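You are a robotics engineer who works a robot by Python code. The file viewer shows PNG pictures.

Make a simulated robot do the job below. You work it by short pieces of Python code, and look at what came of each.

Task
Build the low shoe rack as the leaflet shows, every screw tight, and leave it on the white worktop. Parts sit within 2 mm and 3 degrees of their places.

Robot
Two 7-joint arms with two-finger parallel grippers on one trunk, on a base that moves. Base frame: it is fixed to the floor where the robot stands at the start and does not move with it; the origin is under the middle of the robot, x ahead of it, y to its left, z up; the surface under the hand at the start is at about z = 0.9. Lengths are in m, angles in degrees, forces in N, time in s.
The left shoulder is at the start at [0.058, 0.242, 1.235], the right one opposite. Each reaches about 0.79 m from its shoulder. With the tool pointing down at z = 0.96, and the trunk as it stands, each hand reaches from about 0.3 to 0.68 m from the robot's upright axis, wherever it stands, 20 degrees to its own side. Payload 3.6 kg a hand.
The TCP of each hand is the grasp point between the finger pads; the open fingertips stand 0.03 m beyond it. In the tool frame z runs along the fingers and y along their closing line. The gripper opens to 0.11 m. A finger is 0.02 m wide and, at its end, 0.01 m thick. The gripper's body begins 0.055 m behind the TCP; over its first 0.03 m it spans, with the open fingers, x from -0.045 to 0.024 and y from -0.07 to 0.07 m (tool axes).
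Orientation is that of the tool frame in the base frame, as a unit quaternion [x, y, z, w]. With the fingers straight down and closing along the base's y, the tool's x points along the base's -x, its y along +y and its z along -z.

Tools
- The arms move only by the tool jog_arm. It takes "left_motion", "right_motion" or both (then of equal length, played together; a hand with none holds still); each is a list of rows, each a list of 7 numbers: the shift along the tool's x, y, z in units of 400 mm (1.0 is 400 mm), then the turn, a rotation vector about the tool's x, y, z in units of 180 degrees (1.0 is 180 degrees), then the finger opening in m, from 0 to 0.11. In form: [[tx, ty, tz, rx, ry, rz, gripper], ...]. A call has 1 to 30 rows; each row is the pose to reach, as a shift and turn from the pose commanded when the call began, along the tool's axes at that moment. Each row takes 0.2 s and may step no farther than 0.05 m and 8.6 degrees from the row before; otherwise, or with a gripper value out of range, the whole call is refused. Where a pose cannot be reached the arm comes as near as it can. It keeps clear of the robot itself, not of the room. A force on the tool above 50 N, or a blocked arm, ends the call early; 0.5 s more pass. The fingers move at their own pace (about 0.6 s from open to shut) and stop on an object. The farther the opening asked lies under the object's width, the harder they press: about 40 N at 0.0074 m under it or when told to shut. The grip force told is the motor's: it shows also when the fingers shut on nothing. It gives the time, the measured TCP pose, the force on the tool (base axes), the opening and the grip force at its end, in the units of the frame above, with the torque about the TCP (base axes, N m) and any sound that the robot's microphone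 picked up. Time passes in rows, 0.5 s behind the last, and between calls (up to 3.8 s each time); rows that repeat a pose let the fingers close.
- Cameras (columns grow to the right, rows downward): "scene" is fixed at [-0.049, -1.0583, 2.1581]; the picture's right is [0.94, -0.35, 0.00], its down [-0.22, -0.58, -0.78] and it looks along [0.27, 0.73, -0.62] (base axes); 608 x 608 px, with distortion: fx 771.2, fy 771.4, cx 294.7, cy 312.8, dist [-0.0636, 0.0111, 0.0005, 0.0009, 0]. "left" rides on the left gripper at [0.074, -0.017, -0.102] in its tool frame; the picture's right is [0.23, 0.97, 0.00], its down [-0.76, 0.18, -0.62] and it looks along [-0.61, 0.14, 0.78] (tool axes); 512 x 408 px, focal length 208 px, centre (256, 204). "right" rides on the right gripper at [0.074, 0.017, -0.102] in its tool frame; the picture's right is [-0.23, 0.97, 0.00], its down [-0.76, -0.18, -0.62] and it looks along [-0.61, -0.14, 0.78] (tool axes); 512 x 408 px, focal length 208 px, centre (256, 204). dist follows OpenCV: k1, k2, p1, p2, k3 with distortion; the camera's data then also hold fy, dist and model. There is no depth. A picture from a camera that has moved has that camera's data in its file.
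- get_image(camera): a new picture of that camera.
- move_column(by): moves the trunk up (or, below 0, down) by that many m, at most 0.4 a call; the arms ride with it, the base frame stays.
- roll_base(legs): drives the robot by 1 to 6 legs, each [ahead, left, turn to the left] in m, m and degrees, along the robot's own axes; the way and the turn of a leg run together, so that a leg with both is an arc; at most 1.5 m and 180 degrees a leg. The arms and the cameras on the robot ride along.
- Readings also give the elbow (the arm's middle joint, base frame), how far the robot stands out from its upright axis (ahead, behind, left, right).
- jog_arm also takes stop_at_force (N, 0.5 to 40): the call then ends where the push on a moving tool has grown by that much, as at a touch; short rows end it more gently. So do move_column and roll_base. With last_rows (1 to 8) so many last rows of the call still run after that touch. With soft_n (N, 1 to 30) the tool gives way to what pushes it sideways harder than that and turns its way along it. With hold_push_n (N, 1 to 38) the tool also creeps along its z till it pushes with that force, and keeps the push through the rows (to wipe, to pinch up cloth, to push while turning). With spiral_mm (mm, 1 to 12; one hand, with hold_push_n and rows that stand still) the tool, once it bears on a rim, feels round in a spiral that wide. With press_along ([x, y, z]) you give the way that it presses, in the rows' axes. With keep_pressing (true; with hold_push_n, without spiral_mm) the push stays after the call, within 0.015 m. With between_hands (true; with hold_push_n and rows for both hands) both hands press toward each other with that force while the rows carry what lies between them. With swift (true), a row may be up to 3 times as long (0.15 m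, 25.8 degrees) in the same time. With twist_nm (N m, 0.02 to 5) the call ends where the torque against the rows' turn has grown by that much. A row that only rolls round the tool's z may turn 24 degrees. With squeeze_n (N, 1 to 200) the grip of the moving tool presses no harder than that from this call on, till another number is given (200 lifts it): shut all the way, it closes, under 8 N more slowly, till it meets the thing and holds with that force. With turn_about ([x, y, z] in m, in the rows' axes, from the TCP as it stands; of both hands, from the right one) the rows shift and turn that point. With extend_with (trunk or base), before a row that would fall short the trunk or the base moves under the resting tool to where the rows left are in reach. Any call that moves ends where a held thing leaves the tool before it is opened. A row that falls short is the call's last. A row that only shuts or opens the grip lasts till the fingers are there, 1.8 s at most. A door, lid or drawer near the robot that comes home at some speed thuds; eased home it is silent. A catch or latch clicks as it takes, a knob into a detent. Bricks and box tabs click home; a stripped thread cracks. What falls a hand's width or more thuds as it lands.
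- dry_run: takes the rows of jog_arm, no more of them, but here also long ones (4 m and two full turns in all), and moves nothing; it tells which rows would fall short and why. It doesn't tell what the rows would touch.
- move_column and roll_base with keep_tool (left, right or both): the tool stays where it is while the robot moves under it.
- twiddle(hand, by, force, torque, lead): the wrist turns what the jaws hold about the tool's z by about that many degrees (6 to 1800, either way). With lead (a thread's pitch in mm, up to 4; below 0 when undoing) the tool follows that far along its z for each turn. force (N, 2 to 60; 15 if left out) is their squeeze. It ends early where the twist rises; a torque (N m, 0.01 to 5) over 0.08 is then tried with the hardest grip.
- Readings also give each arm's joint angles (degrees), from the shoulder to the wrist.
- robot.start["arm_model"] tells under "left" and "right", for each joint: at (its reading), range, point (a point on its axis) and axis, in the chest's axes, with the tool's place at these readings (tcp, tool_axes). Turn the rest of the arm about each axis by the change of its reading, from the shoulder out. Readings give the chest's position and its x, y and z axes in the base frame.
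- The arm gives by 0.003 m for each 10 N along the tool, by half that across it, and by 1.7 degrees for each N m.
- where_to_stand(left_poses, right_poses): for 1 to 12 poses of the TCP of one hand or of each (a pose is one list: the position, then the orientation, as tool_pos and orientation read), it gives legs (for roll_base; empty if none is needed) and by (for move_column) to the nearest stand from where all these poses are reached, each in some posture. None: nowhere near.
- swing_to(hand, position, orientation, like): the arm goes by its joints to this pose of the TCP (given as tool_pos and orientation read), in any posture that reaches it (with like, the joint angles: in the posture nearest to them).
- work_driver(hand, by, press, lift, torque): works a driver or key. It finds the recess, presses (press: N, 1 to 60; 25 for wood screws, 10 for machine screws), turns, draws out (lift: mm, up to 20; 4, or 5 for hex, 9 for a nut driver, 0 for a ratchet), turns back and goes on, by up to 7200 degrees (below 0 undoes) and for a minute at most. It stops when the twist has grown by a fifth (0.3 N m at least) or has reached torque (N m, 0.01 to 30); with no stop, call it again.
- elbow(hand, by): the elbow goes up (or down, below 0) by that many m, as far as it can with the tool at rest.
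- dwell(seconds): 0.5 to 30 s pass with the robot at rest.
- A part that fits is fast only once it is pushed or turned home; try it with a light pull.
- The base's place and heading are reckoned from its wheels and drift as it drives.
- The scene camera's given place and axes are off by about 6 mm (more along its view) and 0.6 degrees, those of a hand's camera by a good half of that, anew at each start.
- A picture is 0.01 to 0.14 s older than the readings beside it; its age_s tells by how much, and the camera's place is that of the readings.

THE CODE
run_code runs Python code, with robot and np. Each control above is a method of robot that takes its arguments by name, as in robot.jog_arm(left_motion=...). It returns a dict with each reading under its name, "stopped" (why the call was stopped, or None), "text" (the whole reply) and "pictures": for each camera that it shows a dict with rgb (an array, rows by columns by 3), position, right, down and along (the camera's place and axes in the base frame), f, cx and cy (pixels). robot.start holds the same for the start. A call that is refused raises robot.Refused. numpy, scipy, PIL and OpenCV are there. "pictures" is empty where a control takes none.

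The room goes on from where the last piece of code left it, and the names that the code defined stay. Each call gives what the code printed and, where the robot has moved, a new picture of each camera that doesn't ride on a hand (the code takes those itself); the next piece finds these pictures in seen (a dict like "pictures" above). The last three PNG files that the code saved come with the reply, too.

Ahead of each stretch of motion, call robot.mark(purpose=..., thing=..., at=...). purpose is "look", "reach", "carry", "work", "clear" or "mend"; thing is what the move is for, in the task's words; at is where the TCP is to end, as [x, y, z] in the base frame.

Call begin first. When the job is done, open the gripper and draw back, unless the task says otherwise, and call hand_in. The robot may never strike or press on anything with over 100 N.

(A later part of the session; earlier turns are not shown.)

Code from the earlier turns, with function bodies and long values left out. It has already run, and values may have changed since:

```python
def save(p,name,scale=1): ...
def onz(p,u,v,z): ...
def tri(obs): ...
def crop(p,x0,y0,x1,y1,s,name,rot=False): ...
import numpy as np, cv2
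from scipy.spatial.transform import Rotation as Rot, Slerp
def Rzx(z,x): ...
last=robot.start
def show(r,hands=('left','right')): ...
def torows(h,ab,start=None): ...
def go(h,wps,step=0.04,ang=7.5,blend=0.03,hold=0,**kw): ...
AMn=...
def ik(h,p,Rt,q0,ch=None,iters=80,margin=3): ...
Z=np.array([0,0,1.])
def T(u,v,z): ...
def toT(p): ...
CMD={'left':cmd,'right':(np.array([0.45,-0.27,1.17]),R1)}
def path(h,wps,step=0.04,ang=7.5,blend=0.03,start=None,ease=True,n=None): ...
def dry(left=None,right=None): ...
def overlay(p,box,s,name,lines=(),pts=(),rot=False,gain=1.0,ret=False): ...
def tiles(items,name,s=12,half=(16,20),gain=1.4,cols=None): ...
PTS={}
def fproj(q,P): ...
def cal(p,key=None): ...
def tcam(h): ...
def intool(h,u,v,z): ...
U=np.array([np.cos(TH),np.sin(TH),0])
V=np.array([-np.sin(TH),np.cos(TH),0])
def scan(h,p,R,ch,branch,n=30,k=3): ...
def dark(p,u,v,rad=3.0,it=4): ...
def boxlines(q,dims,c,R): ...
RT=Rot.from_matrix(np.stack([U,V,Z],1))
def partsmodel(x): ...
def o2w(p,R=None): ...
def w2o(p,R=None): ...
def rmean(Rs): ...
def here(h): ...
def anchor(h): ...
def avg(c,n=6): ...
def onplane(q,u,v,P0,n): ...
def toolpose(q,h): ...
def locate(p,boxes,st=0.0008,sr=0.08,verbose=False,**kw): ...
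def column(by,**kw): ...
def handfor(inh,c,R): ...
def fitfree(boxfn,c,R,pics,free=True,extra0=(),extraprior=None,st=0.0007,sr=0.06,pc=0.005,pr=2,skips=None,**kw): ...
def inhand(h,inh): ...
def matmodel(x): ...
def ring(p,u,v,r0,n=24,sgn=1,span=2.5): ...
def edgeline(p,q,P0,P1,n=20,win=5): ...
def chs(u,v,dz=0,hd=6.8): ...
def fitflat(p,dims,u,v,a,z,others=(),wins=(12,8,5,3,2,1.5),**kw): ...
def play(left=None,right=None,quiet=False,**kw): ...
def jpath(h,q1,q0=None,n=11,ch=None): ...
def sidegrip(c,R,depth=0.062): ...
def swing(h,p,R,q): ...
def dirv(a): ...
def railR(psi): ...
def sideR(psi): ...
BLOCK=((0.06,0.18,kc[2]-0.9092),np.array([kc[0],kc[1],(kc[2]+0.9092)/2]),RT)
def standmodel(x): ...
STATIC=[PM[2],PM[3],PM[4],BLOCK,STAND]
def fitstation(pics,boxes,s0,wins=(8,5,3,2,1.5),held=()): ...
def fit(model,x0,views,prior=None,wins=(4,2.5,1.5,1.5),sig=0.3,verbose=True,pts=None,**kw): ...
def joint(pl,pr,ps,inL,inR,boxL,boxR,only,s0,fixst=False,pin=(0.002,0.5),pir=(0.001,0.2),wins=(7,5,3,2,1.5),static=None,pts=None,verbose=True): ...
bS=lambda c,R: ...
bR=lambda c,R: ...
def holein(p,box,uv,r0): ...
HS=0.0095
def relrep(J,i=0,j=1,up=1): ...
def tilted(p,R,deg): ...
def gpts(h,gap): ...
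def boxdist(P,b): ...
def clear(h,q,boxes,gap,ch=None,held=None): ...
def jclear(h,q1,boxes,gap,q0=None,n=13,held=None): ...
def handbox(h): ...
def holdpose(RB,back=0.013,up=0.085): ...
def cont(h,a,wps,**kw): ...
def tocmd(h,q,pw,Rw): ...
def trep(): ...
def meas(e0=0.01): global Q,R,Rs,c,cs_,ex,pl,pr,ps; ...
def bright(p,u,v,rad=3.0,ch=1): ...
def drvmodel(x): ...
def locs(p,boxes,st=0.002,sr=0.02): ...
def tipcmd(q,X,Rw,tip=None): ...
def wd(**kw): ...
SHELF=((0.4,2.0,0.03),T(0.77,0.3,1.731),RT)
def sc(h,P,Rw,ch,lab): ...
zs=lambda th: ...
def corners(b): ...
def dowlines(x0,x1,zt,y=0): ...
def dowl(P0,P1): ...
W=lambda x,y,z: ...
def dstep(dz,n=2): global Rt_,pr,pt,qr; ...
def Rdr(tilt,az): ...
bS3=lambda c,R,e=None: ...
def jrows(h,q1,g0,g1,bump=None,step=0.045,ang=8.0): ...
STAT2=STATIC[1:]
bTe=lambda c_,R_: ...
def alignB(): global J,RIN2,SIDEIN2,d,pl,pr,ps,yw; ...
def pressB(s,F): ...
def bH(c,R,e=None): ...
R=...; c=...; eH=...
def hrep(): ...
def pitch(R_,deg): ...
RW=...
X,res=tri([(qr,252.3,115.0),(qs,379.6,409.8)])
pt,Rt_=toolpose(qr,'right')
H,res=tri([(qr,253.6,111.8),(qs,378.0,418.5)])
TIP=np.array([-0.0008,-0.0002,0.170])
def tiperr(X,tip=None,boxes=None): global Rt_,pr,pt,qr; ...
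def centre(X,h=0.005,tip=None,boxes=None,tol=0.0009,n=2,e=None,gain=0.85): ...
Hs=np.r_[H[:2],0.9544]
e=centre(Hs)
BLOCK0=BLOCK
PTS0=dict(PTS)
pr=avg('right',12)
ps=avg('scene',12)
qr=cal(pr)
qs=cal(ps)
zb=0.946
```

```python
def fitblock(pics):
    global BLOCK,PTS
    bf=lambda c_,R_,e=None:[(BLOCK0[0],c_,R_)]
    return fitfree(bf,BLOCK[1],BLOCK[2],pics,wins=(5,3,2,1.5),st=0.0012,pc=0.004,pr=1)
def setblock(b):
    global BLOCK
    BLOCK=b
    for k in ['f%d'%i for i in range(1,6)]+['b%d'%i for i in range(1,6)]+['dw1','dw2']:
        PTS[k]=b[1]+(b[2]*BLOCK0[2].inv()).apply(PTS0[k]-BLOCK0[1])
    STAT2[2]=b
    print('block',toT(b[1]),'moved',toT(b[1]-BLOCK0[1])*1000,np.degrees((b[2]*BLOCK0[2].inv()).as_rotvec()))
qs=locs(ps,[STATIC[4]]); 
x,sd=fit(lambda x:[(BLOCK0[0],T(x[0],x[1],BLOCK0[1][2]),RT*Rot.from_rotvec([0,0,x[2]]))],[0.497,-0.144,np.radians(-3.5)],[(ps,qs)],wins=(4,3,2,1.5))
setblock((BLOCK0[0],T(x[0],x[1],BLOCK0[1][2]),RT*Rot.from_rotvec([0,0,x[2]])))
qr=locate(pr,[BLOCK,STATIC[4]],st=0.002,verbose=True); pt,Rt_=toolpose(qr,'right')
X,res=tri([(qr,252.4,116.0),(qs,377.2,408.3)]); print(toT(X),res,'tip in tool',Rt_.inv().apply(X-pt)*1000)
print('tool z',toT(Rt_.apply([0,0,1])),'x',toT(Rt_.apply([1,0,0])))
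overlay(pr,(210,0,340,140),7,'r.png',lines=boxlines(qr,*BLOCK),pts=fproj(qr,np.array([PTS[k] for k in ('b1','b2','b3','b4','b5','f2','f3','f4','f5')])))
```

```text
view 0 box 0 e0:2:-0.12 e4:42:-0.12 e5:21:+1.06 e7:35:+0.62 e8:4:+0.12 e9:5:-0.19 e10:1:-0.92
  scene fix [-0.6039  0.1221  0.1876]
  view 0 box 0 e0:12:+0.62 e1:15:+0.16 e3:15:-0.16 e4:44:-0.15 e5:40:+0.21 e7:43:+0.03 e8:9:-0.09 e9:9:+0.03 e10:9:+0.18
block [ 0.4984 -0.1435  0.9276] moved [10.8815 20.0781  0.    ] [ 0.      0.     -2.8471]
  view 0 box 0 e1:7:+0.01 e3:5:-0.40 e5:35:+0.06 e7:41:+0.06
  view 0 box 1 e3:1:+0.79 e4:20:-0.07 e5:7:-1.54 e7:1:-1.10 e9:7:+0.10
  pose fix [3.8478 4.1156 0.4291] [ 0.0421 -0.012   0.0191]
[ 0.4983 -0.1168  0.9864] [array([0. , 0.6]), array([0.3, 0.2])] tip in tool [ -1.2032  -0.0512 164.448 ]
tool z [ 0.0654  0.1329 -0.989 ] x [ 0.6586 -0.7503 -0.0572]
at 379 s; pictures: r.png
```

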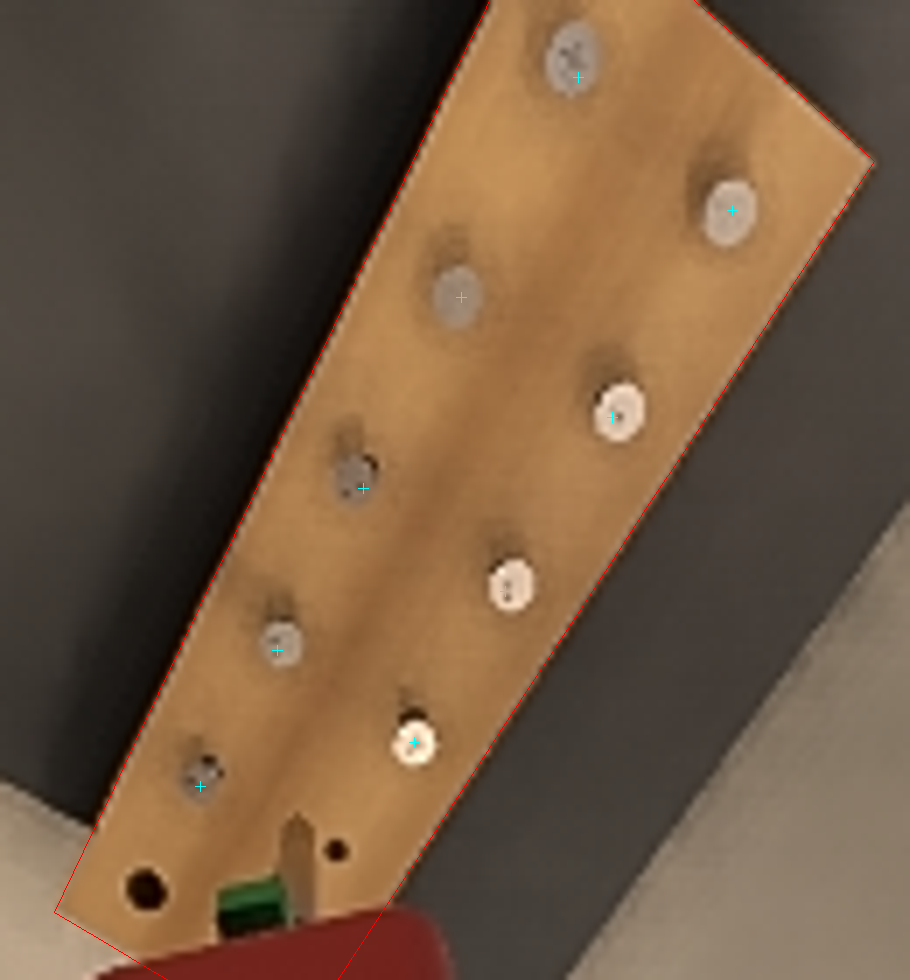

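```python
TIP=np.array([-0.0010,-0.0001,0.1668])
Hs=onz(qr,238.6,111.0,0.9544); print(toT(Hs),toT(PTS['b1']))
RW=Rzx(-Z,dirv(-10))
pg,Rg=tipcmd(qr,Hs+0.016*Z,RW)
robot.mark(purpose='mend',thing='screw for the second side (take it on the bit)',at=[float(x) for x in pg-0.018*Z])
r=go('right',[(pg,Rg)],step=0.02,ang=7)
pr=avg('right',12); ps=avg('scene',12)
tiles([(pr,252,114)],'a.png',s=22,half=(20,22),gain=1.3)
tiles([(ps,378,402)],'b.png',s=18,half=(22,28),gain=1.8)
```

```text
[ 0.5165 -0.1011  0.9544] [ 0.5156 -0.0995  0.9544]
t 380.5 stopped: None
  right [ 0.5316 -0.0412  1.1375] [ 1.    -0.027  0.     0.001] F [0.0, 0.9, -2.8] M [0.03, -0.01, -0.02] gap 0.0417 39.6 q [73.9, 64.3, -75.1, 110.5, -134.1, 111.3, 19.4]
  | right joints allow a turn about the tool's z of: [170.0, -200.0]
right cmd [ 0.5289 -0.041   1.1368] meas-cmd [ 2.7012 -0.2271  0.7426] [-0.0617  0.0349  0.0876]
tile origin 232 92 scale 22
tile origin 356 374 scale 18
at 380 s; pictures: scene, a.png, b.png
```

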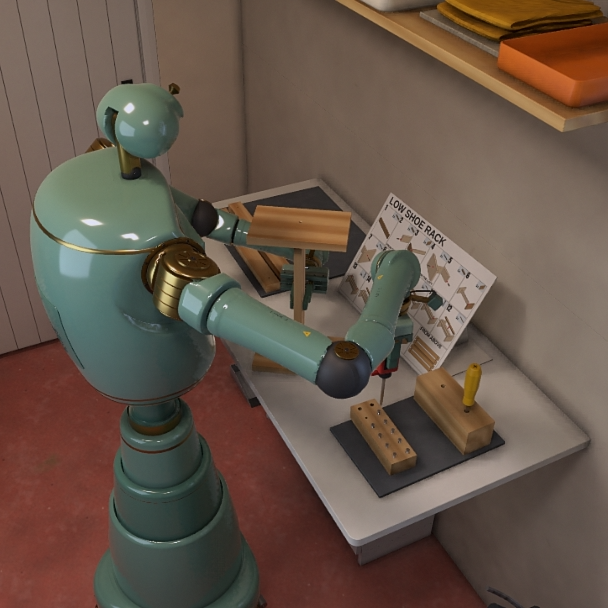

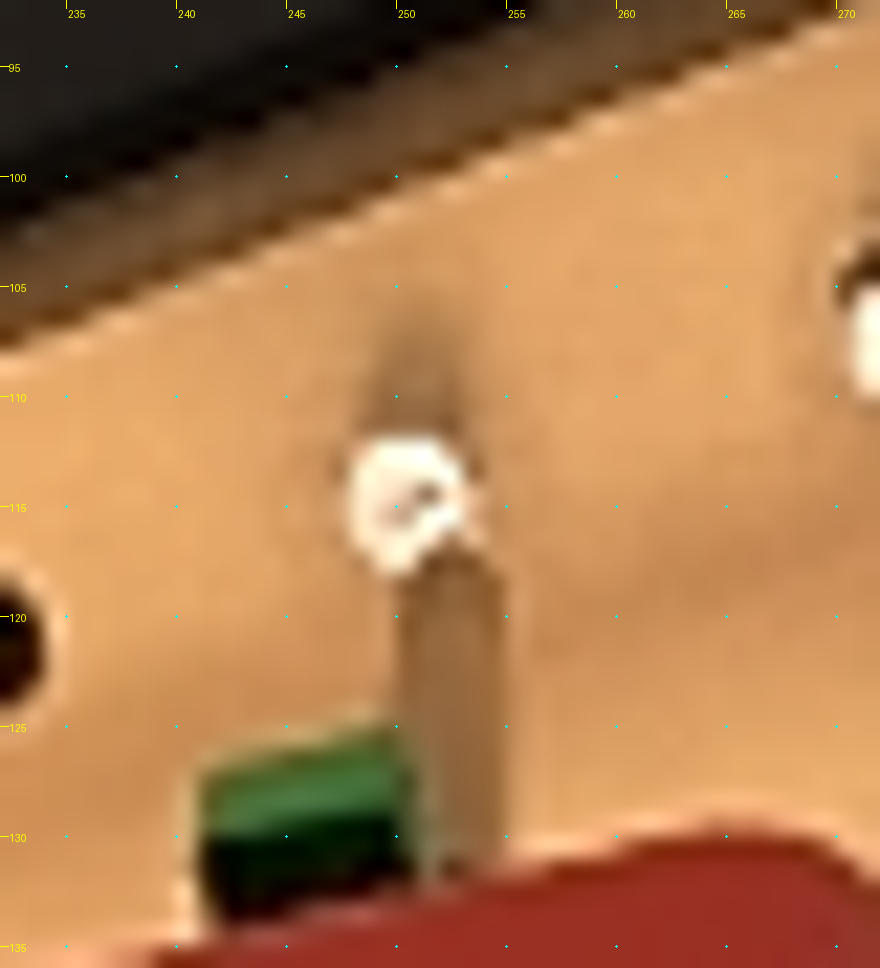

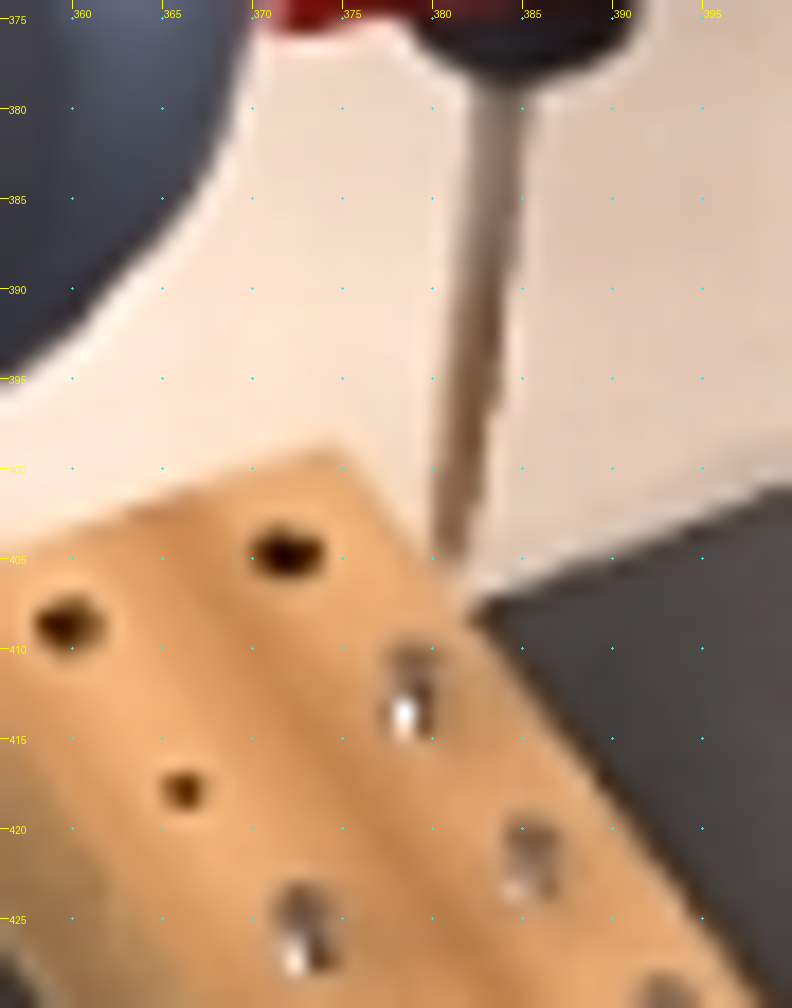

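```python
qr=locate(pr,[BLOCK],st=0.002,verbose=True); qs=locs(ps,[BLOCK]); pt,Rt_=toolpose(qr,'right')
X,res=tri([(qr,252.4,116.2),(qs,380.9,405.9)]); print(toT(X),res,'tip in tool',Rt_.inv().apply(X-pt)*1000)
H,res=tri([(qr,250.4,115.0),(qs,378.9,410.7)]); print('b1',toT(H),res,toT(onz(qr,250.4,115.0,0.9544)))
print('tip-head',toT(X-H)*1000,'tool',toT(pt))
```

```text
view 0 box 0 e1:15:-0.01 e3:9:-0.26 e5:30:-0.04 e6:44:+0.17 e7:45:-0.11 e10:6:-0.43 e11:9:-0.05
  pose fix [1.7321 3.1068 1.0278] [ 0.0325 -0.0227  0.0282]
  view 0 box 0 e0:11:+0.70 e1:15:+0.15 e3:15:-0.15 e4:44:-0.15 e5:37:+0.22 e7:43:+0.01 e8:9:-0.10 e9:9:+0.04 e10:9:+0.16
  scene fix [-0.8623 -0.3851  0.7797]
[ 0.5178 -0.1023  0.9715] [array([-0.2,  0.5]), array([0.2, 0.1])] tip in tool [ -1.8399  -0.5278 166.6998]
b1 [ 0.5161 -0.0987  0.9544] [array([-0.1,  0.2]), array([0.1, 0.1])] [ 0.5163 -0.0989  0.9544]
tip-head [ 1.6719 -3.6405 17.1051] tool [ 0.5193 -0.103   1.1382]
at 380 s; pictures: none, as the robot has not moved
```

```python
TIP=intool('right',252.4,116.2,0.1668); print(TIP)
Hs=onz(qr,250.4,115.0,0.9544)
e=centre(Hs,h=0.003,tol=0.0006,n=3,e=pt+Rt_.apply(TIP)-Hs)
tiles([(pr,252,114)],'a.png',s=22,half=(14,16),gain=1.3)
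```

```text
[-0.0014 -0.0001  0.1668]
  pose fix [1.6488 2.4201 0.5413] [ 0.0237 -0.0218  0.0131]
tip - target [0.52 0.14 4.36]
tile origin 238 98 scale 22
at 381 s; pictures: scene, a.png
```

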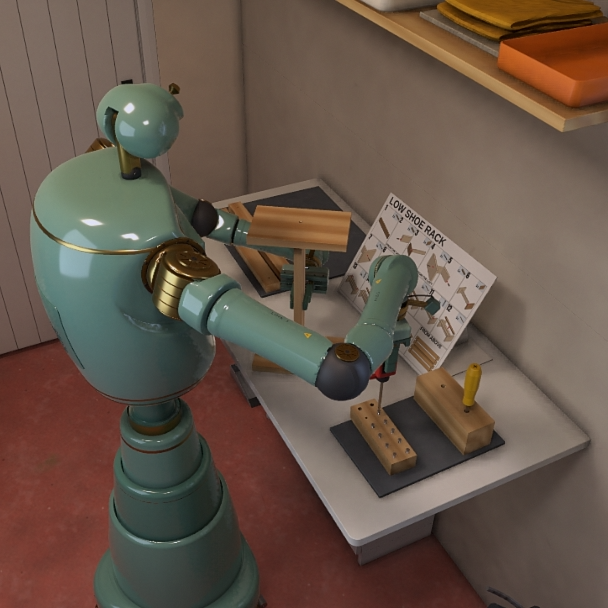

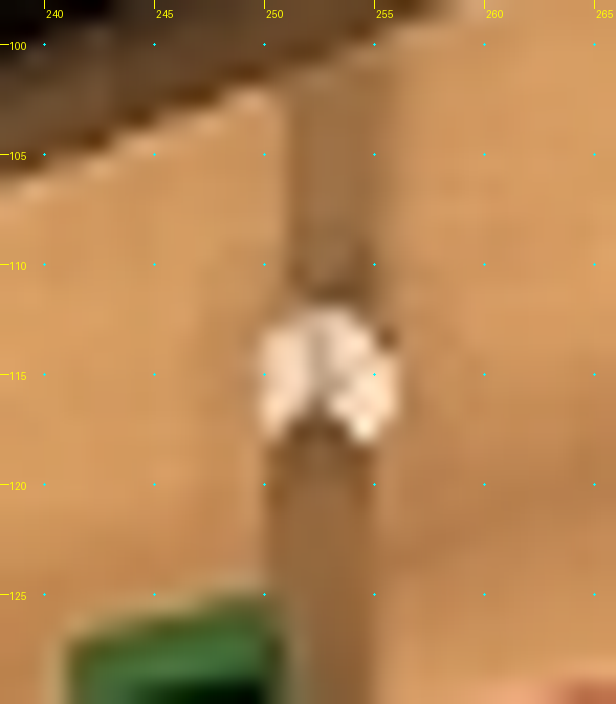

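```python
p0,R0=CMD['right']
r=play(right=[(p0,R0,0.0)]*5,hold_push_n=4)
e=tiperr(Hs); ps=avg('scene',8)
tiles([(pr,252,114)],'a.png',s=22,half=(14,16),gain=1.3)
tiles([(ps,379,408)],'b.png',s=24,half=(12,14),gain=1.8)
```

```text
CMD re-estimated
t 382.5 stopped: None
  right [ 0.5295 -0.038   1.1175] [ 1.    -0.028  0.     0.001] F [0.7, 0.6, -2.2] M [0.02, 0.0, 0.02] gap 0.0417 40.3 q [71.2, 63.6, -75.4, 110.3, -134.8, 108.4, 21.4]
  | right joints allow a turn about the tool's z of: [170.0, -200.0]
right cmd [ 0.5295 -0.0385  1.1179] meas-cmd [ 0.0188  0.4978 -0.3707] [-0.0617  0.0349 -0.0269]
  pose fix [1.492  3.1981 1.8114] [ 0.0297 -0.0179  0.0261]
tip - target [ 0.19 -0.07 -2.52]
tile origin 238 98 scale 22
tile origin 367 394 scale 24
at 383 s; pictures: scene, a.png, b.png
```

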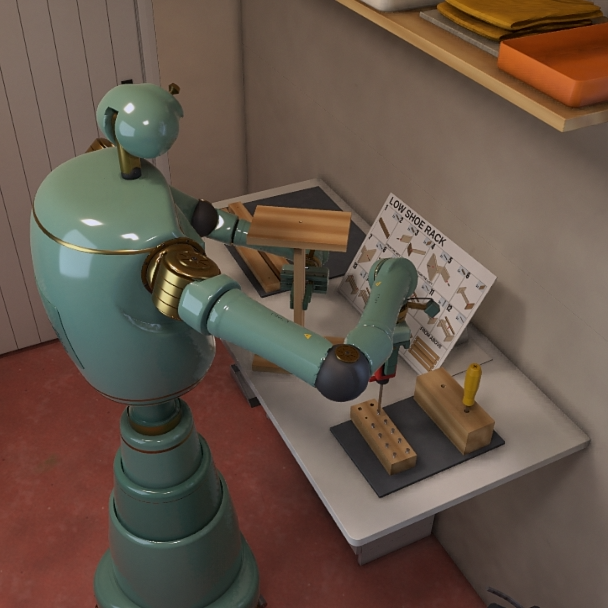

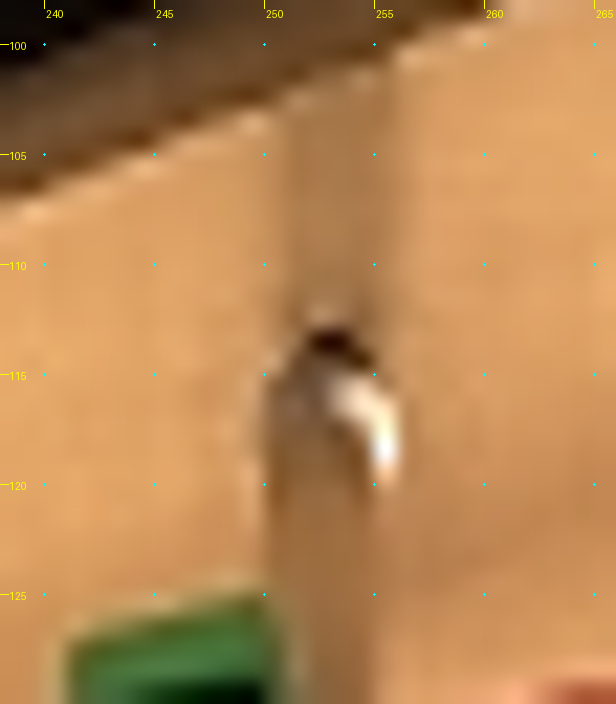

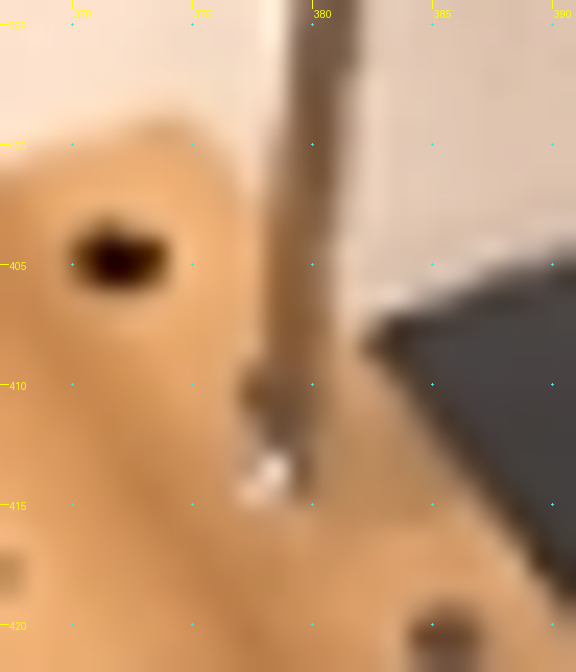

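```python
p0,R0=CMD['right']
r=play(right=[(p0+z*Z,R0,0.0) for z in (0.003,0.009,0.017,0.022)])
e=tiperr(Hs); ps=avg('scene',8)
tiles([(pr,252,114)],'a.png',s=22,half=(14,16),gain=1.3)
tiles([(ps,379,405)],'b.png',s=24,half=(12,16),gain=1.8)
```

```text
t 383.6 stopped: None
  right [ 0.5297 -0.0377  1.1401] [ 1.    -0.028  0.     0.001] F [-0.6, 0.5, -3.6] M [-0.02, -0.03, -0.04] gap 0.0417 39.9 q [74.1, 64.2, -74.9, 111.1, -134.2, 111.9, 20.0]
  | right joints allow a turn about the tool's z of: [170.0, -200.0]
right cmd [ 0.5295 -0.0385  1.1399] meas-cmd [0.2188 0.7978 0.2293] [-0.0617  0.0349 -0.0269]
  pose fix [1.3655 3.3848 1.5714] [ 0.0335 -0.0162  0.0221]
tip - target [ 0.17 -0.41 19.87]
tile origin 238 98 scale 22
tile origin 367 389 scale 24
at 384 s; pictures: scene, a.png, b.png
```

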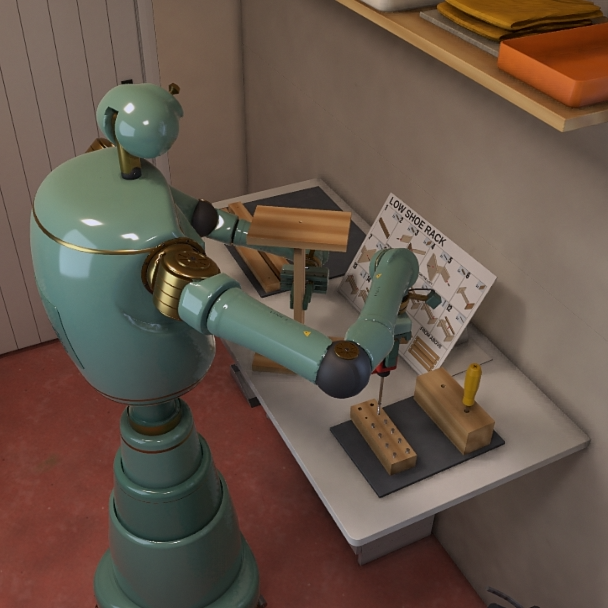

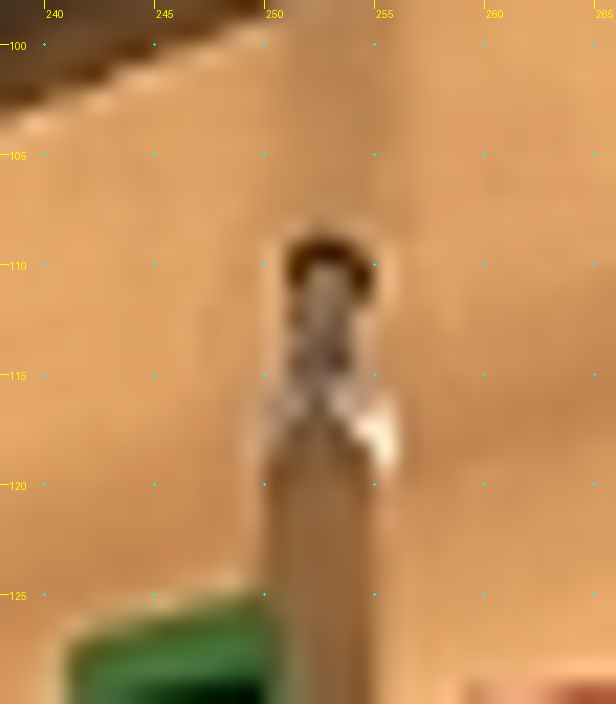

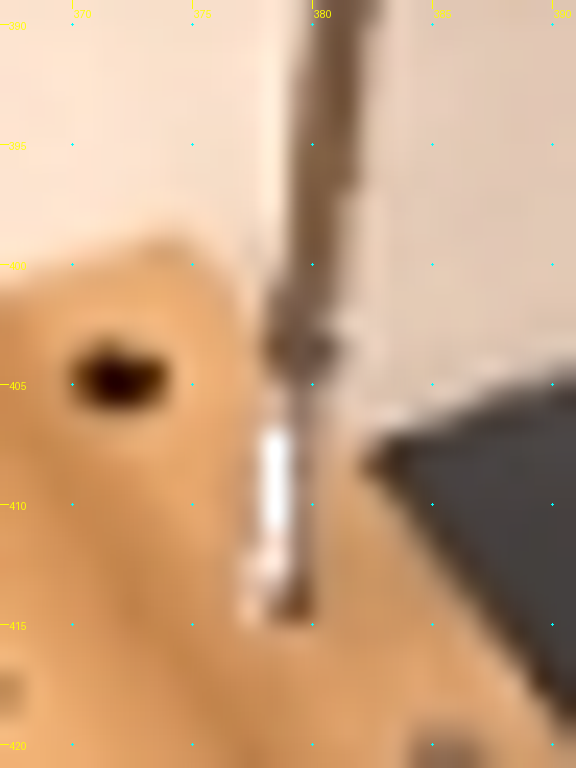

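```python
pl=avg('left'); pr=avg('right'); ps=avg('scene')
c,R,eH,Q=fitfree(bH,c,R,[(pl,[0,1,2]),(ps,[0,1,2])],extra0=eH,extraprior=[0.004,0.004],wins=(4,3,2,1.5),st=0.001,verbose=False); hrep()
_,cs_,Rs=bH(c,R,eH)[2]; HOLE=cs_+Rs.apply([HS,0,0.009]); print(toT(HOLE))
STIP=TIP+[0,0,0.039]
p0,R0=CMD['right']; RW=Rzx(-Z,dirv(-20))
ph,Rh=w2o(HOLE+0.016*Z-RW.apply(STIP),RW)
a=path('right',[(p0+0.030*Z,None),(p0+0.27*Z+0.015*V-0.02*U,Rh),(ph-0.17*V+0.008*Z,Rh),(ph+0.004*Z-0.03*V,Rh),(ph,Rh)],step=0.045,blend=0.02)
d=dry(right=a)
held=np.array([[0,0,z] for z in (0.1,0.17,0.207)])
q=last['right_joint angles']; mn=[]
for p_,R_,g in a:
    q,e=ik('right',p_,R_,q); mn.append(clear('right',q,bH(c,R,eH)+[SHELF],0.042,held=held))
print(np.round(np.array(mn)[:,2:].T,3),np.round(q))
if 'every row' in d['text'] and np.min(mn)>0.01:
    robot.mark(purpose='carry',thing='screw for the second side',at=[float(x) for x in ph])
    r=play(right=a); show(last,['left'])
    pr=avg('right',10); ps=avg('scene',10); pl=avg('left')
    save(pr,'r.png',2)
    tiles([(pr,252,112)],'a.png',s=20,half=(20,24),gain=1.2)
    u_,v_=fproj(cal(ps),np.array([HOLE]))[0]
    tiles([(ps,u_,v_-12)],'b.png',s=16,half=(20,26),gain=1.5)
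```

```text
shift(uvz) [-0.8926 -1.1387  0.523 ] rot [-0.0581 -0.0484  0.3778] extra [-0.0105  0.007 ] sd [0.96 1.02 2.24] [0.11 0.09 0.16]
   pn [ 0.59  0.42 -0.  ] [0.012 0.011 0.   ]
   pn [-2.23 -1.48 -0.08] [-0.009  0.006  0.009]
H [0.4641 0.1798 1.0898] axis [0.0156 0.1532] yaws [np.float64(54.89), np.float64(55.5), np.float64(55.29)]
[0.4726 0.1927 1.2793]
every row is in reach
[[0.102 0.1   0.1   0.114 0.134 0.144 0.155 0.127 0.099 0.075 0.05  0.023 0.019 0.017 0.015]
 [0.307 0.266 0.226 0.186 0.147 0.109 0.077 0.057 0.044 0.038 0.038 0.038 0.038 0.039 0.039]] [ 126.   10.  -75.   74. -128.  158.   28.]
t 387.1 stopped: None
  right [0.4556 0.2513 1.4981] [ 0.994 -0.113  0.     0.   ] F [-0.4, -0.4, -3.3] M [0.02, 0.02, 0.0] gap 0.0417 40.0 q [133.0, 10.6, -86.6, 73.6, -108.0, 142.0, 35.9]
  | right joints allow a turn about the tool's z of: [150.0, -210.0]
right cmd [0.4535 0.2485 1.5011] meas-cmd [ 2.1413  2.7938 -2.9544] [0.     0.     0.2183]
t 387.1 stopped: None
  left [0.4532 0.2504 1.0723] [ 0.361 -0.608  0.361  0.608] F [0.1, 0.1, -0.3] M [0.01, -0.05, -0.13] gap 0.0177 40.4 q [44.7, 12.6, -60.2, 59.1, -79.7, 105.4, -134.7]
  | right joints allow a turn about the tool's z of: [150.0, -210.0]
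tile origin 232 88 scale 20
tile origin 279 184 scale 16
at 387 s; pictures: scene, r.png, a.png, b.png
```

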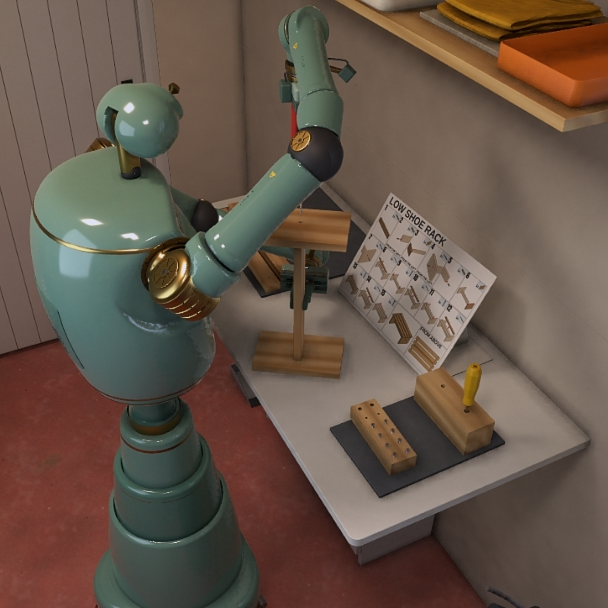

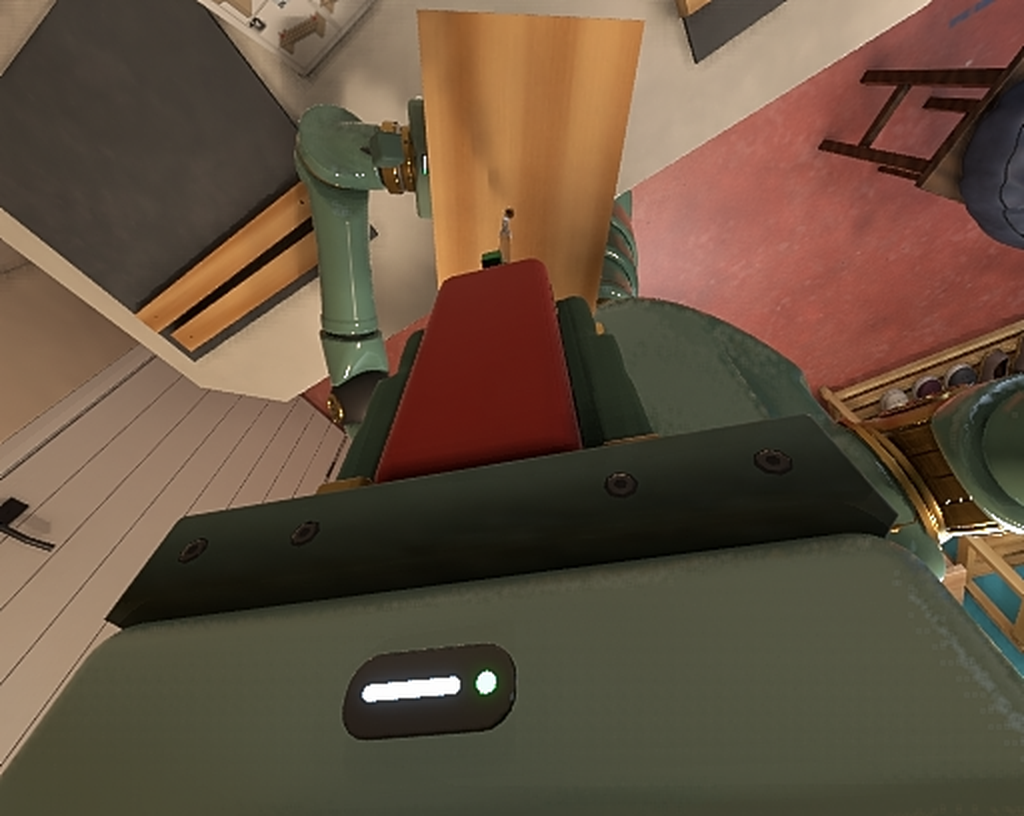

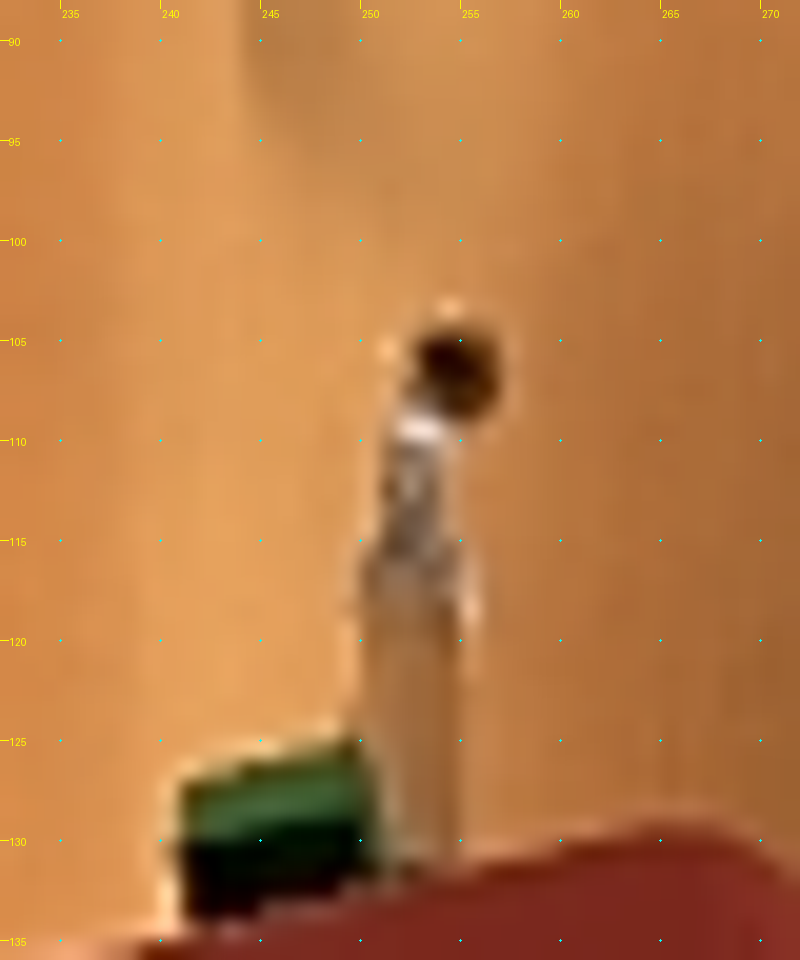

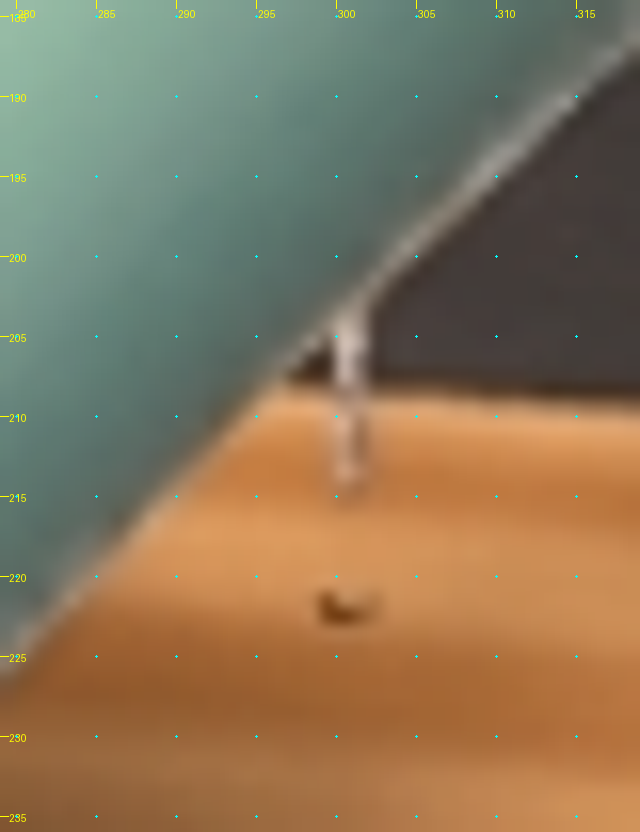

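```python
c,R,eH,Q=fitfree(bH,c,R,[(pl,[0,1,2]),(pr,[2]),(ps,[0,1,2])],extra0=eH,extraprior=[0.004,0.004],wins=(4,3,2,1.5),st=0.0012,verbose=False); hrep()
qr,qs=Q[1],Q[2]; pt,Rt_=toolpose(qr,'right'); SBb=bH(c,R,eH)[2]; HOLE=SBb[1]+SBb[2].apply([HS,0,0.009])
Hh,res=tri([(qr,254.5,106.6),(qs,300.7,221.7)]); print('hole',toT(Hh),toT(HOLE),res,toT(onplane(qr,254.5,106.6,HOLE,Z)))
Xt,res=tri([(qr,252.7,107.3),(qs,300.8,215.3)]); print('screw tip',toT(Xt),res,Rt_.inv().apply(Xt-pt)*1000,intool('right',252.7,107.3,0.2058)*1000)
Hh=onplane(qr,254.5,106.6,HOLE,Z); STIP=intool('right',252.7,107.3,0.2055)
e=centre(Hh,h=0.005,tip=STIP,boxes=[SBb],tol=0.0009,n=3,e=pt+Rt_.apply(STIP)-Hh)
ps=avg('scene',8)
tiles([(pr,252,112)],'a.png',s=20,half=(14,16),gain=1.2); tiles([(ps,301,216)],'b.png',s=20,half=(12,14),gain=1.5)
```

```text
shift(uvz) [0.2972 0.0414 1.0385] rot [ 0.1161 -0.1734 -0.0746] extra [-0.0098  0.0066] sd [0.83 0.85 1.21] [0.1  0.09 0.14]
   pn [0.65 0.04 0.  ] [ 0.003  0.003 -0.   ]
   pn [-0.19  0.34 -0.06] [0.004 0.002 0.006]
   pn [-1.32 -1.06  0.  ] [-0.004  0.005  0.004]
H [0.4644 0.1798 1.0908] axis [-0.1577  0.0372] yaws [np.float64(54.82), np.float64(55.38), np.float64(55.2)]
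hole [0.4728 0.1923 1.281 ] [0.4724 0.1923 1.2803] [array([ 0. , -0.3]), array([-0.2, -0.1])] [0.4723 0.1926 1.2803]
screw tip [0.4751 0.1938 1.295 ] [array([-0. ,  0.7]), array([0.4, 0.1])] [ -1.2187  -0.0874 204.9581] [ -0.548    0.1128 205.8   ]
  pose fix [0.3342 0.7486 0.1467] [ 0.0061 -0.0048  0.0107]
tip - target [ 0.64 -0.84  5.26]
  pose fix [-0.6093 -0.064   0.2111] [-0.0016  0.0046  0.0107]
tip - target [-0.25  0.07  5.03]
tile origin 238 96 scale 20
tile origin 289 202 scale 20
at 388 s; pictures: scene, a.png, b.png
```

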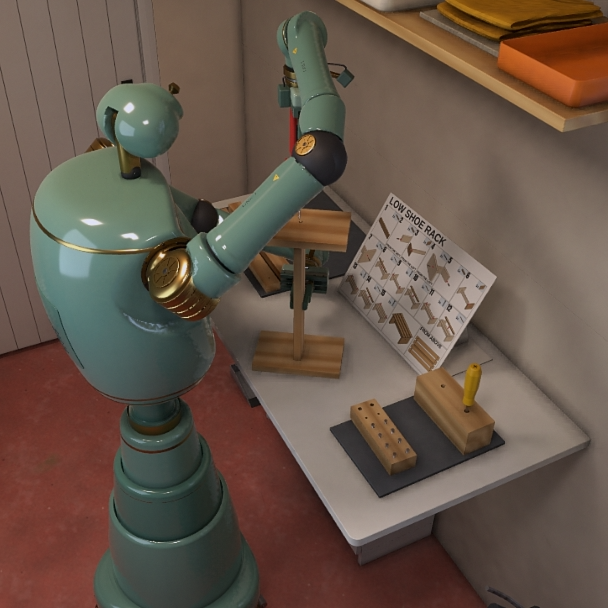

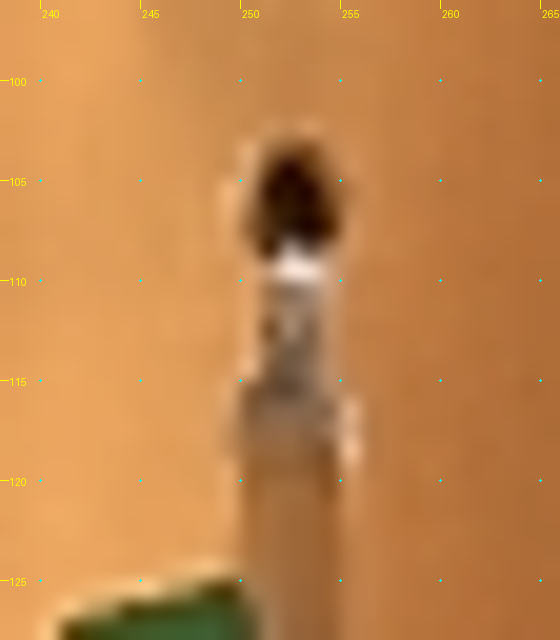

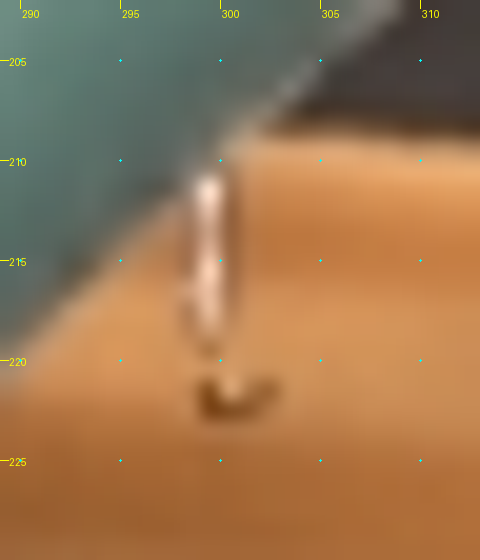

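```python
p0,R0=CMD['right']; r=go('right',[(p0+0.0017*dirv(-22),None)],quiet=True)
STIP=STIP+[-0.0015,0,0]; e=tiperr(Hh,STIP,[SBb]); ps=avg('scene',8)
tiles([(ps,301,216)],'c.png',s=20,half=(12,14),gain=1.5)
if np.hypot(*e[:2])<0.0015:
    robot.mark(purpose='work',thing='screw through the second side into the rail',at=[float(x) for x in CMD['right'][0]-0.046*Z])
    pre=here('right'); t0=last['time']
    r=wd(by=7200,press=25,lift=12); print('moved',(here('right')[0]-pre[0])*1000,'took',last['time']-t0)
    pr=avg('right',8); ps=avg('scene',8)
    tiles([(pr,252,112)],'a.png',s=20,half=(14,16),gain=1.2); tiles([(ps,301,216)],'b.png',s=20,half=(12,14),gain=1.5)
```

```text
pose fix [-1.1715 -0.5201  0.5916] [-0.0054  0.0101  0.013 ]
tip - target [-1.35 -0.35  5.31]
tile origin 289 202 scale 20
t 421.1 stopped: the driver has come to a stand: the screw is home, or wants a harder push
  left [0.4531 0.2506 1.0723] [ 0.362 -0.607  0.361  0.608] F [-0.4, -0.4, -0.4] M [0.02, -0.01, -0.05] gap 0.0177 39.8 q [44.7, 12.6, -60.3, 59.1, -79.7, 105.5, -134.8]
  right [0.4513 0.2499 1.4451] [ 0.995 -0.103  0.008 -0.001] F [-0.8, -0.7, -3.1] M [0.01, -0.02, 0.01] gap 0.0417 39.8 q [125.2, 14.1, -82.8, 85.9, -108.7, 134.5, 47.4]
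  | turned: 0.0
  | stopped: the driver has come to a stand: the screw is home, or wants a harder push
moved [ -1.4375   0.795  -45.3264] took 32.30000000000001
tile origin 238 96 scale 20
tile origin 289 202 scale 20
at 421 s; pictures: scene, c.png, a.png, b.png
```

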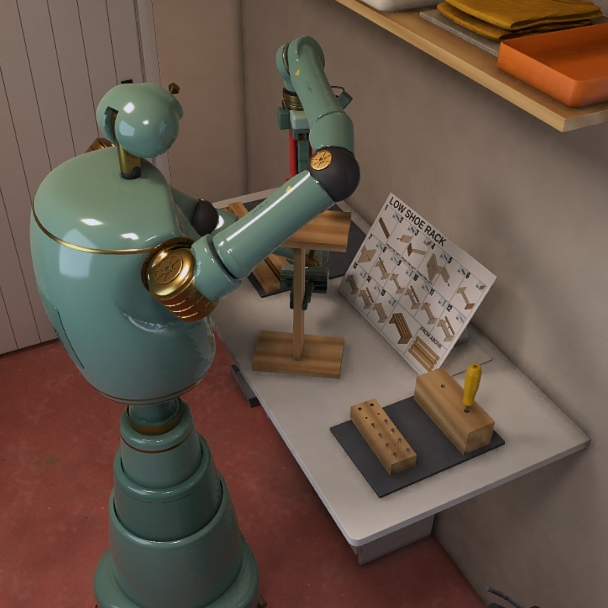

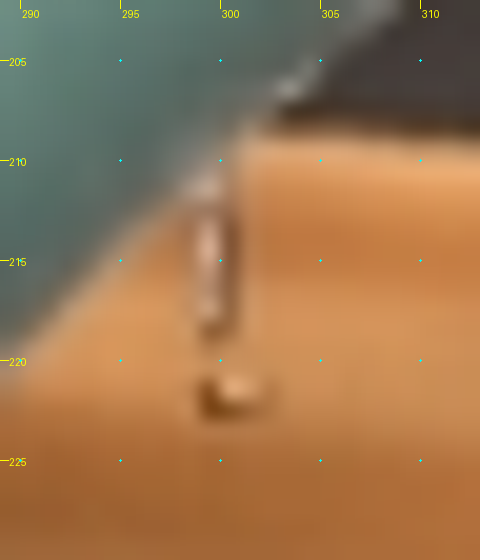

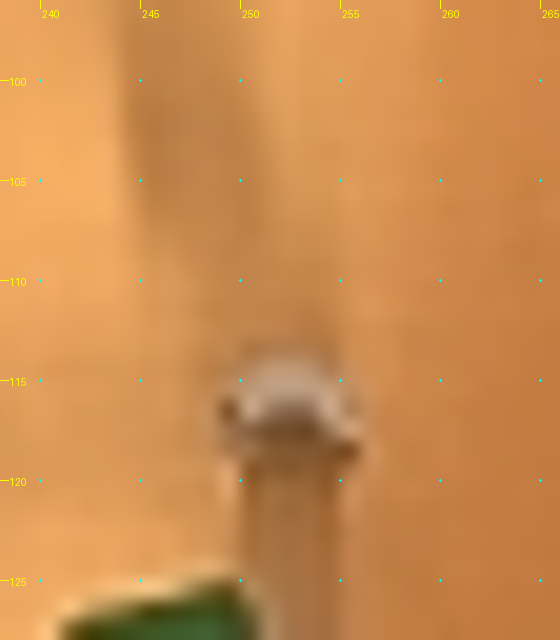

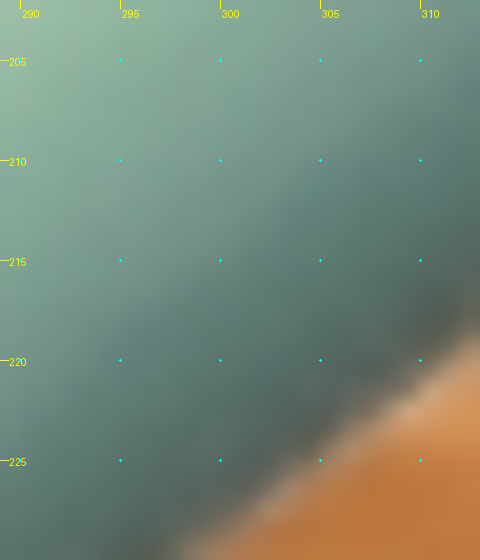

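```python
p0,R0=CMD['right']; RWo=w2o(p0,Rzx(-Z,dirv(-15)))[1]
for d_,an,dz in ((0.15,-85,0.11),(0.17,-85,0.11),(0.15,-80,0.13)):
    pm=p0+d_*dirv(an)-dz*Z; pw,Rw=o2w(pm,RWo); v=Rw.inv().apply(HOLE-pw); f=fproj(tcam('right'),np.array([v,v-[0,0,0.001]])); print(d_,an,dz,f[0],np.linalg.norm(f[1]-f[0]))
def reach(h,P,Rw):
    p_,R_=w2o(P,Rw); rows=torows(h,[(p_,R_,0.03)],CMD[h]); return p_,R_
for (cu,cv) in ((0.465,0.17),(0.48,0.16),(0.475,0.175)):
    print('centre',cu,cv)
    for du,dv in ((0.085,0.18),(-0.085,0.18),(-0.085,-0.18)):
        print('  R',du,dv,scan('right',*w2o(T(cu+du,cv+dv,1.245),Rzx(-Z,U)),None,1,n=14,k=1))
    for du in (-0.085,0.085):
        print('  L',du,scan('left',*w2o(T(cu+du,cv+0.01,1.065),Rzx(-Z,-V)),None,1,n=14,k=1))
    poses=lambda L:[[float(x) for x in np.r_[p_,R_.as_quat()]] for p_,R_ in L]
    r_=robot.where_to_stand(left_poses=poses([w2o(T(cu+du,cv+0.01,1.065),Rzx(-Z,-V)) for du in (-0.085,0.085)]+[w2o(T(0.59,0.667,0.944),Rzx(-Z,-V))]),right_poses=poses([w2o(T(cu+du,cv+dv,z_),Rzx(-Z,U)) for du in (-0.085,0.085) for dv in (-0.18,0.18) for z_ in (1.21,1.26)]))
    print(r_['text'])
```

```text
0.15 -85 0.11 [134.6781 225.6699] 0.7906079359157607
0.17 -85 0.11 [122.9984 232.8644] 0.8098524863063737
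0.15 -80 0.13 [137.1014 246.9459] 0.8870172919589022
centre 0.465 0.17
  R 0.085 0.18 7 [  96  -15  -81   54 -133  122   29] el[0.43 0.09 1.39]
  R -0.085 0.18 10 [  89  -12  -75   95 -141  133   58] el[0.44 0.08 1.36]
  R -0.085 -0.18 NONE
  L -0.085 15 [  71    6  -93  110 -148  113  -23] el[0.43 0.47 1.25]
  L 0.085 24 [  80    1  -95   73 -129   98  -47] el[0.44 0.44 1.3 ]
legs: [[0.075, 0.15, 0.0], [0.0, 0.0, -15.0]]
by: -0.1
centre 0.48 0.16
  R 0.085 0.18 8 [  96  -15  -81   52 -134  122   25] el[0.43 0.09 1.39]
  R -0.085 0.18 12 [  90  -10  -76   95 -140  132   57] el[0.44 0.06 1.36]
  R -0.085 -0.18 5 [  66   56  -44  139 -151  158   11] el[ 0.33 -0.27  1.3 ]
  L -0.085 17 [  72    4  -93  106 -147  111  -25] el[0.43 0.46 1.26]
  L 0.085 21 [  81   -2  -96   66 -128   97  -50] el[0.44 0.43 1.31]
legs: [[0.075, 0.15, 0.0], [0.0, 0.0, -15.0]]
by: -0.1
centre 0.475 0.175
  R 0.085 0.18 5 [  97  -18  -82   49 -133  121   26] el[0.43 0.1  1.4 ]
  R -0.085 0.18 10 [  89  -13  -76   92 -141  132   56] el[0.44 0.08 1.36]
  R -0.085 -0.18 4 [  72   55  -51  140 -141  148   23] el[ 0.34 -0.26  1.32]
  L -0.085 16 [  72    7  -93  109 -147  111  -24] el[0.43 0.47 1.26]
  L 0.085 24 [  81    1  -96   71 -128   97  -49] el[0.44 0.44 1.31]
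legs: [[0.075, 0.15, 0.0], [0.0, 0.0, -15.0]]
by: -0.1
at 421 s; pictures: scene
```

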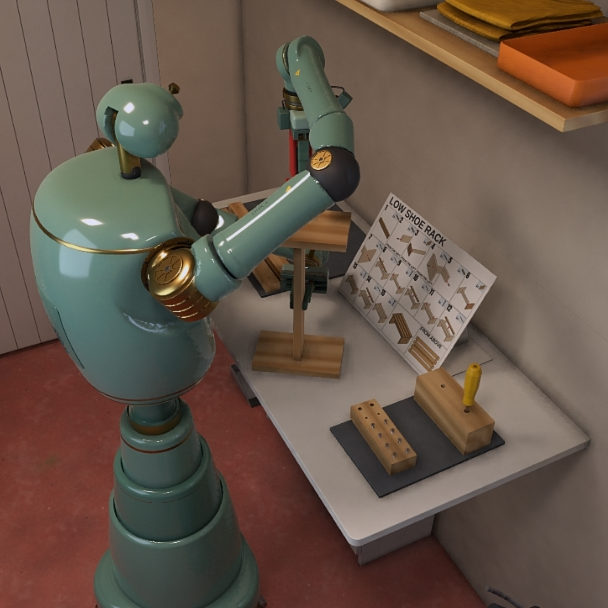

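```python
def margins(cu,cv,bv,dz,bu=0.106):
    ch=chs(bu,bv,dz,7.3); out=[]
    def best(h,P,Rw,seeds):
        b=-99
        for s_ in seeds:
            q,e=ik(h,P,Rw,s_,ch); rg=AMn[h]['rg']
            if e<1e-3: b=max(b,np.min(np.minimum(q-rg[:,0],rg[:,1]-q)))
        return int(b)
    sr=[[110,0,-95,60,-115,110,20],[115,50,-100,120,-110,120,20],[95,60,-95,100,-120,105,0]]
    sl_=[[95,10,-100,80,-125,95,-40],[90,40,-95,60,-120,95,-60]]
    for du,dv,z_ in ((0.085,0.18,1.26),(-0.085,0.18,1.26),(-0.085,-0.18,1.21),(0.085,-0.18,1.21)): out.append(best('right',T(cu+du,cv+dv,z_),Rzx(-Z,U),sr))
    out.append(best('right',T(0.51,-0.22,1.12),Rzx(-Z,U),sr)); out.append(best('right',T(0.6665,-0.1215,1.083),Rzx(-Z,U),sr))
    for du in (-0.085,0.085): out.append(best('left',T(cu+du,cv+0.02,1.065),Rzx(-Z,-V),sl_))
    out.append(best('left',T(0.59,0.68,0.942),Rzx(-Z,-V),sl_))
    return out
for bv in (0.219,0.26,0.29):
    for dz in (0.13,0.05,0.0):
        for cu in (0.48,0.51):
            print(bv,dz,cu,margins(cu,0.165,bv,dz))
```

```text
0.219 0.13 0.48 [7, 13, -99, 42, 41, 45, 28, 24, 50]
0.219 0.13 0.51 [-99, 14, 9, 47, 41, 45, 29, 21, 50]
0.219 0.05 0.48 [6, 13, 4, 42, 37, 44, 28, 26, 48]
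0.219 0.05 0.51 [-99, 13, 10, 47, 37, 44, 29, 24, 48]
0.219 0.0 0.48 [3, 13, 8, 40, 36, 43, 26, 27, 47]
0.219 0.0 0.51 [-99, 13, 13, 41, 36, 43, 29, 25, 47]
0.26 0.13 0.48 [16, 21, 3, 42, 43, 46, 21, 16, 49]
0.26 0.13 0.51 [13, 21, 9, 45, 43, 46, 22, 12, 49]
0.26 0.05 0.48 [15, 20, 5, 42, 39, 44, 21, 19, 46]
0.26 0.05 0.51 [12, 21, 10, 45, 39, 44, 22, 16, 46]
0.26 0.0 0.48 [14, 20, 8, 39, 36, 42, 20, 20, 45]
0.26 0.0 0.51 [9, 20, 14, 40, 36, 42, 22, 17, 45]
0.29 0.13 0.48 [22, 26, 4, 43, 44, 48, 16, 9, 48]
0.29 0.13 0.51 [19, 27, 10, 44, 44, 48, 16, 4, 48]
0.29 0.05 0.48 [22, 26, 6, 43, 38, 44, 15, 13, 45]
0.29 0.05 0.51 [18, 26, 11, 44, 38, 44, 16, 9, 45]
0.29 0.0 0.48 [20, 25, 9, 38, 34, 42, 15, 13, 44]
0.29 0.0 0.51 [17, 26, 15, 39, 34, 42, 16, 11, 44]
at 421 s; pictures: none, as the robot has not moved
```

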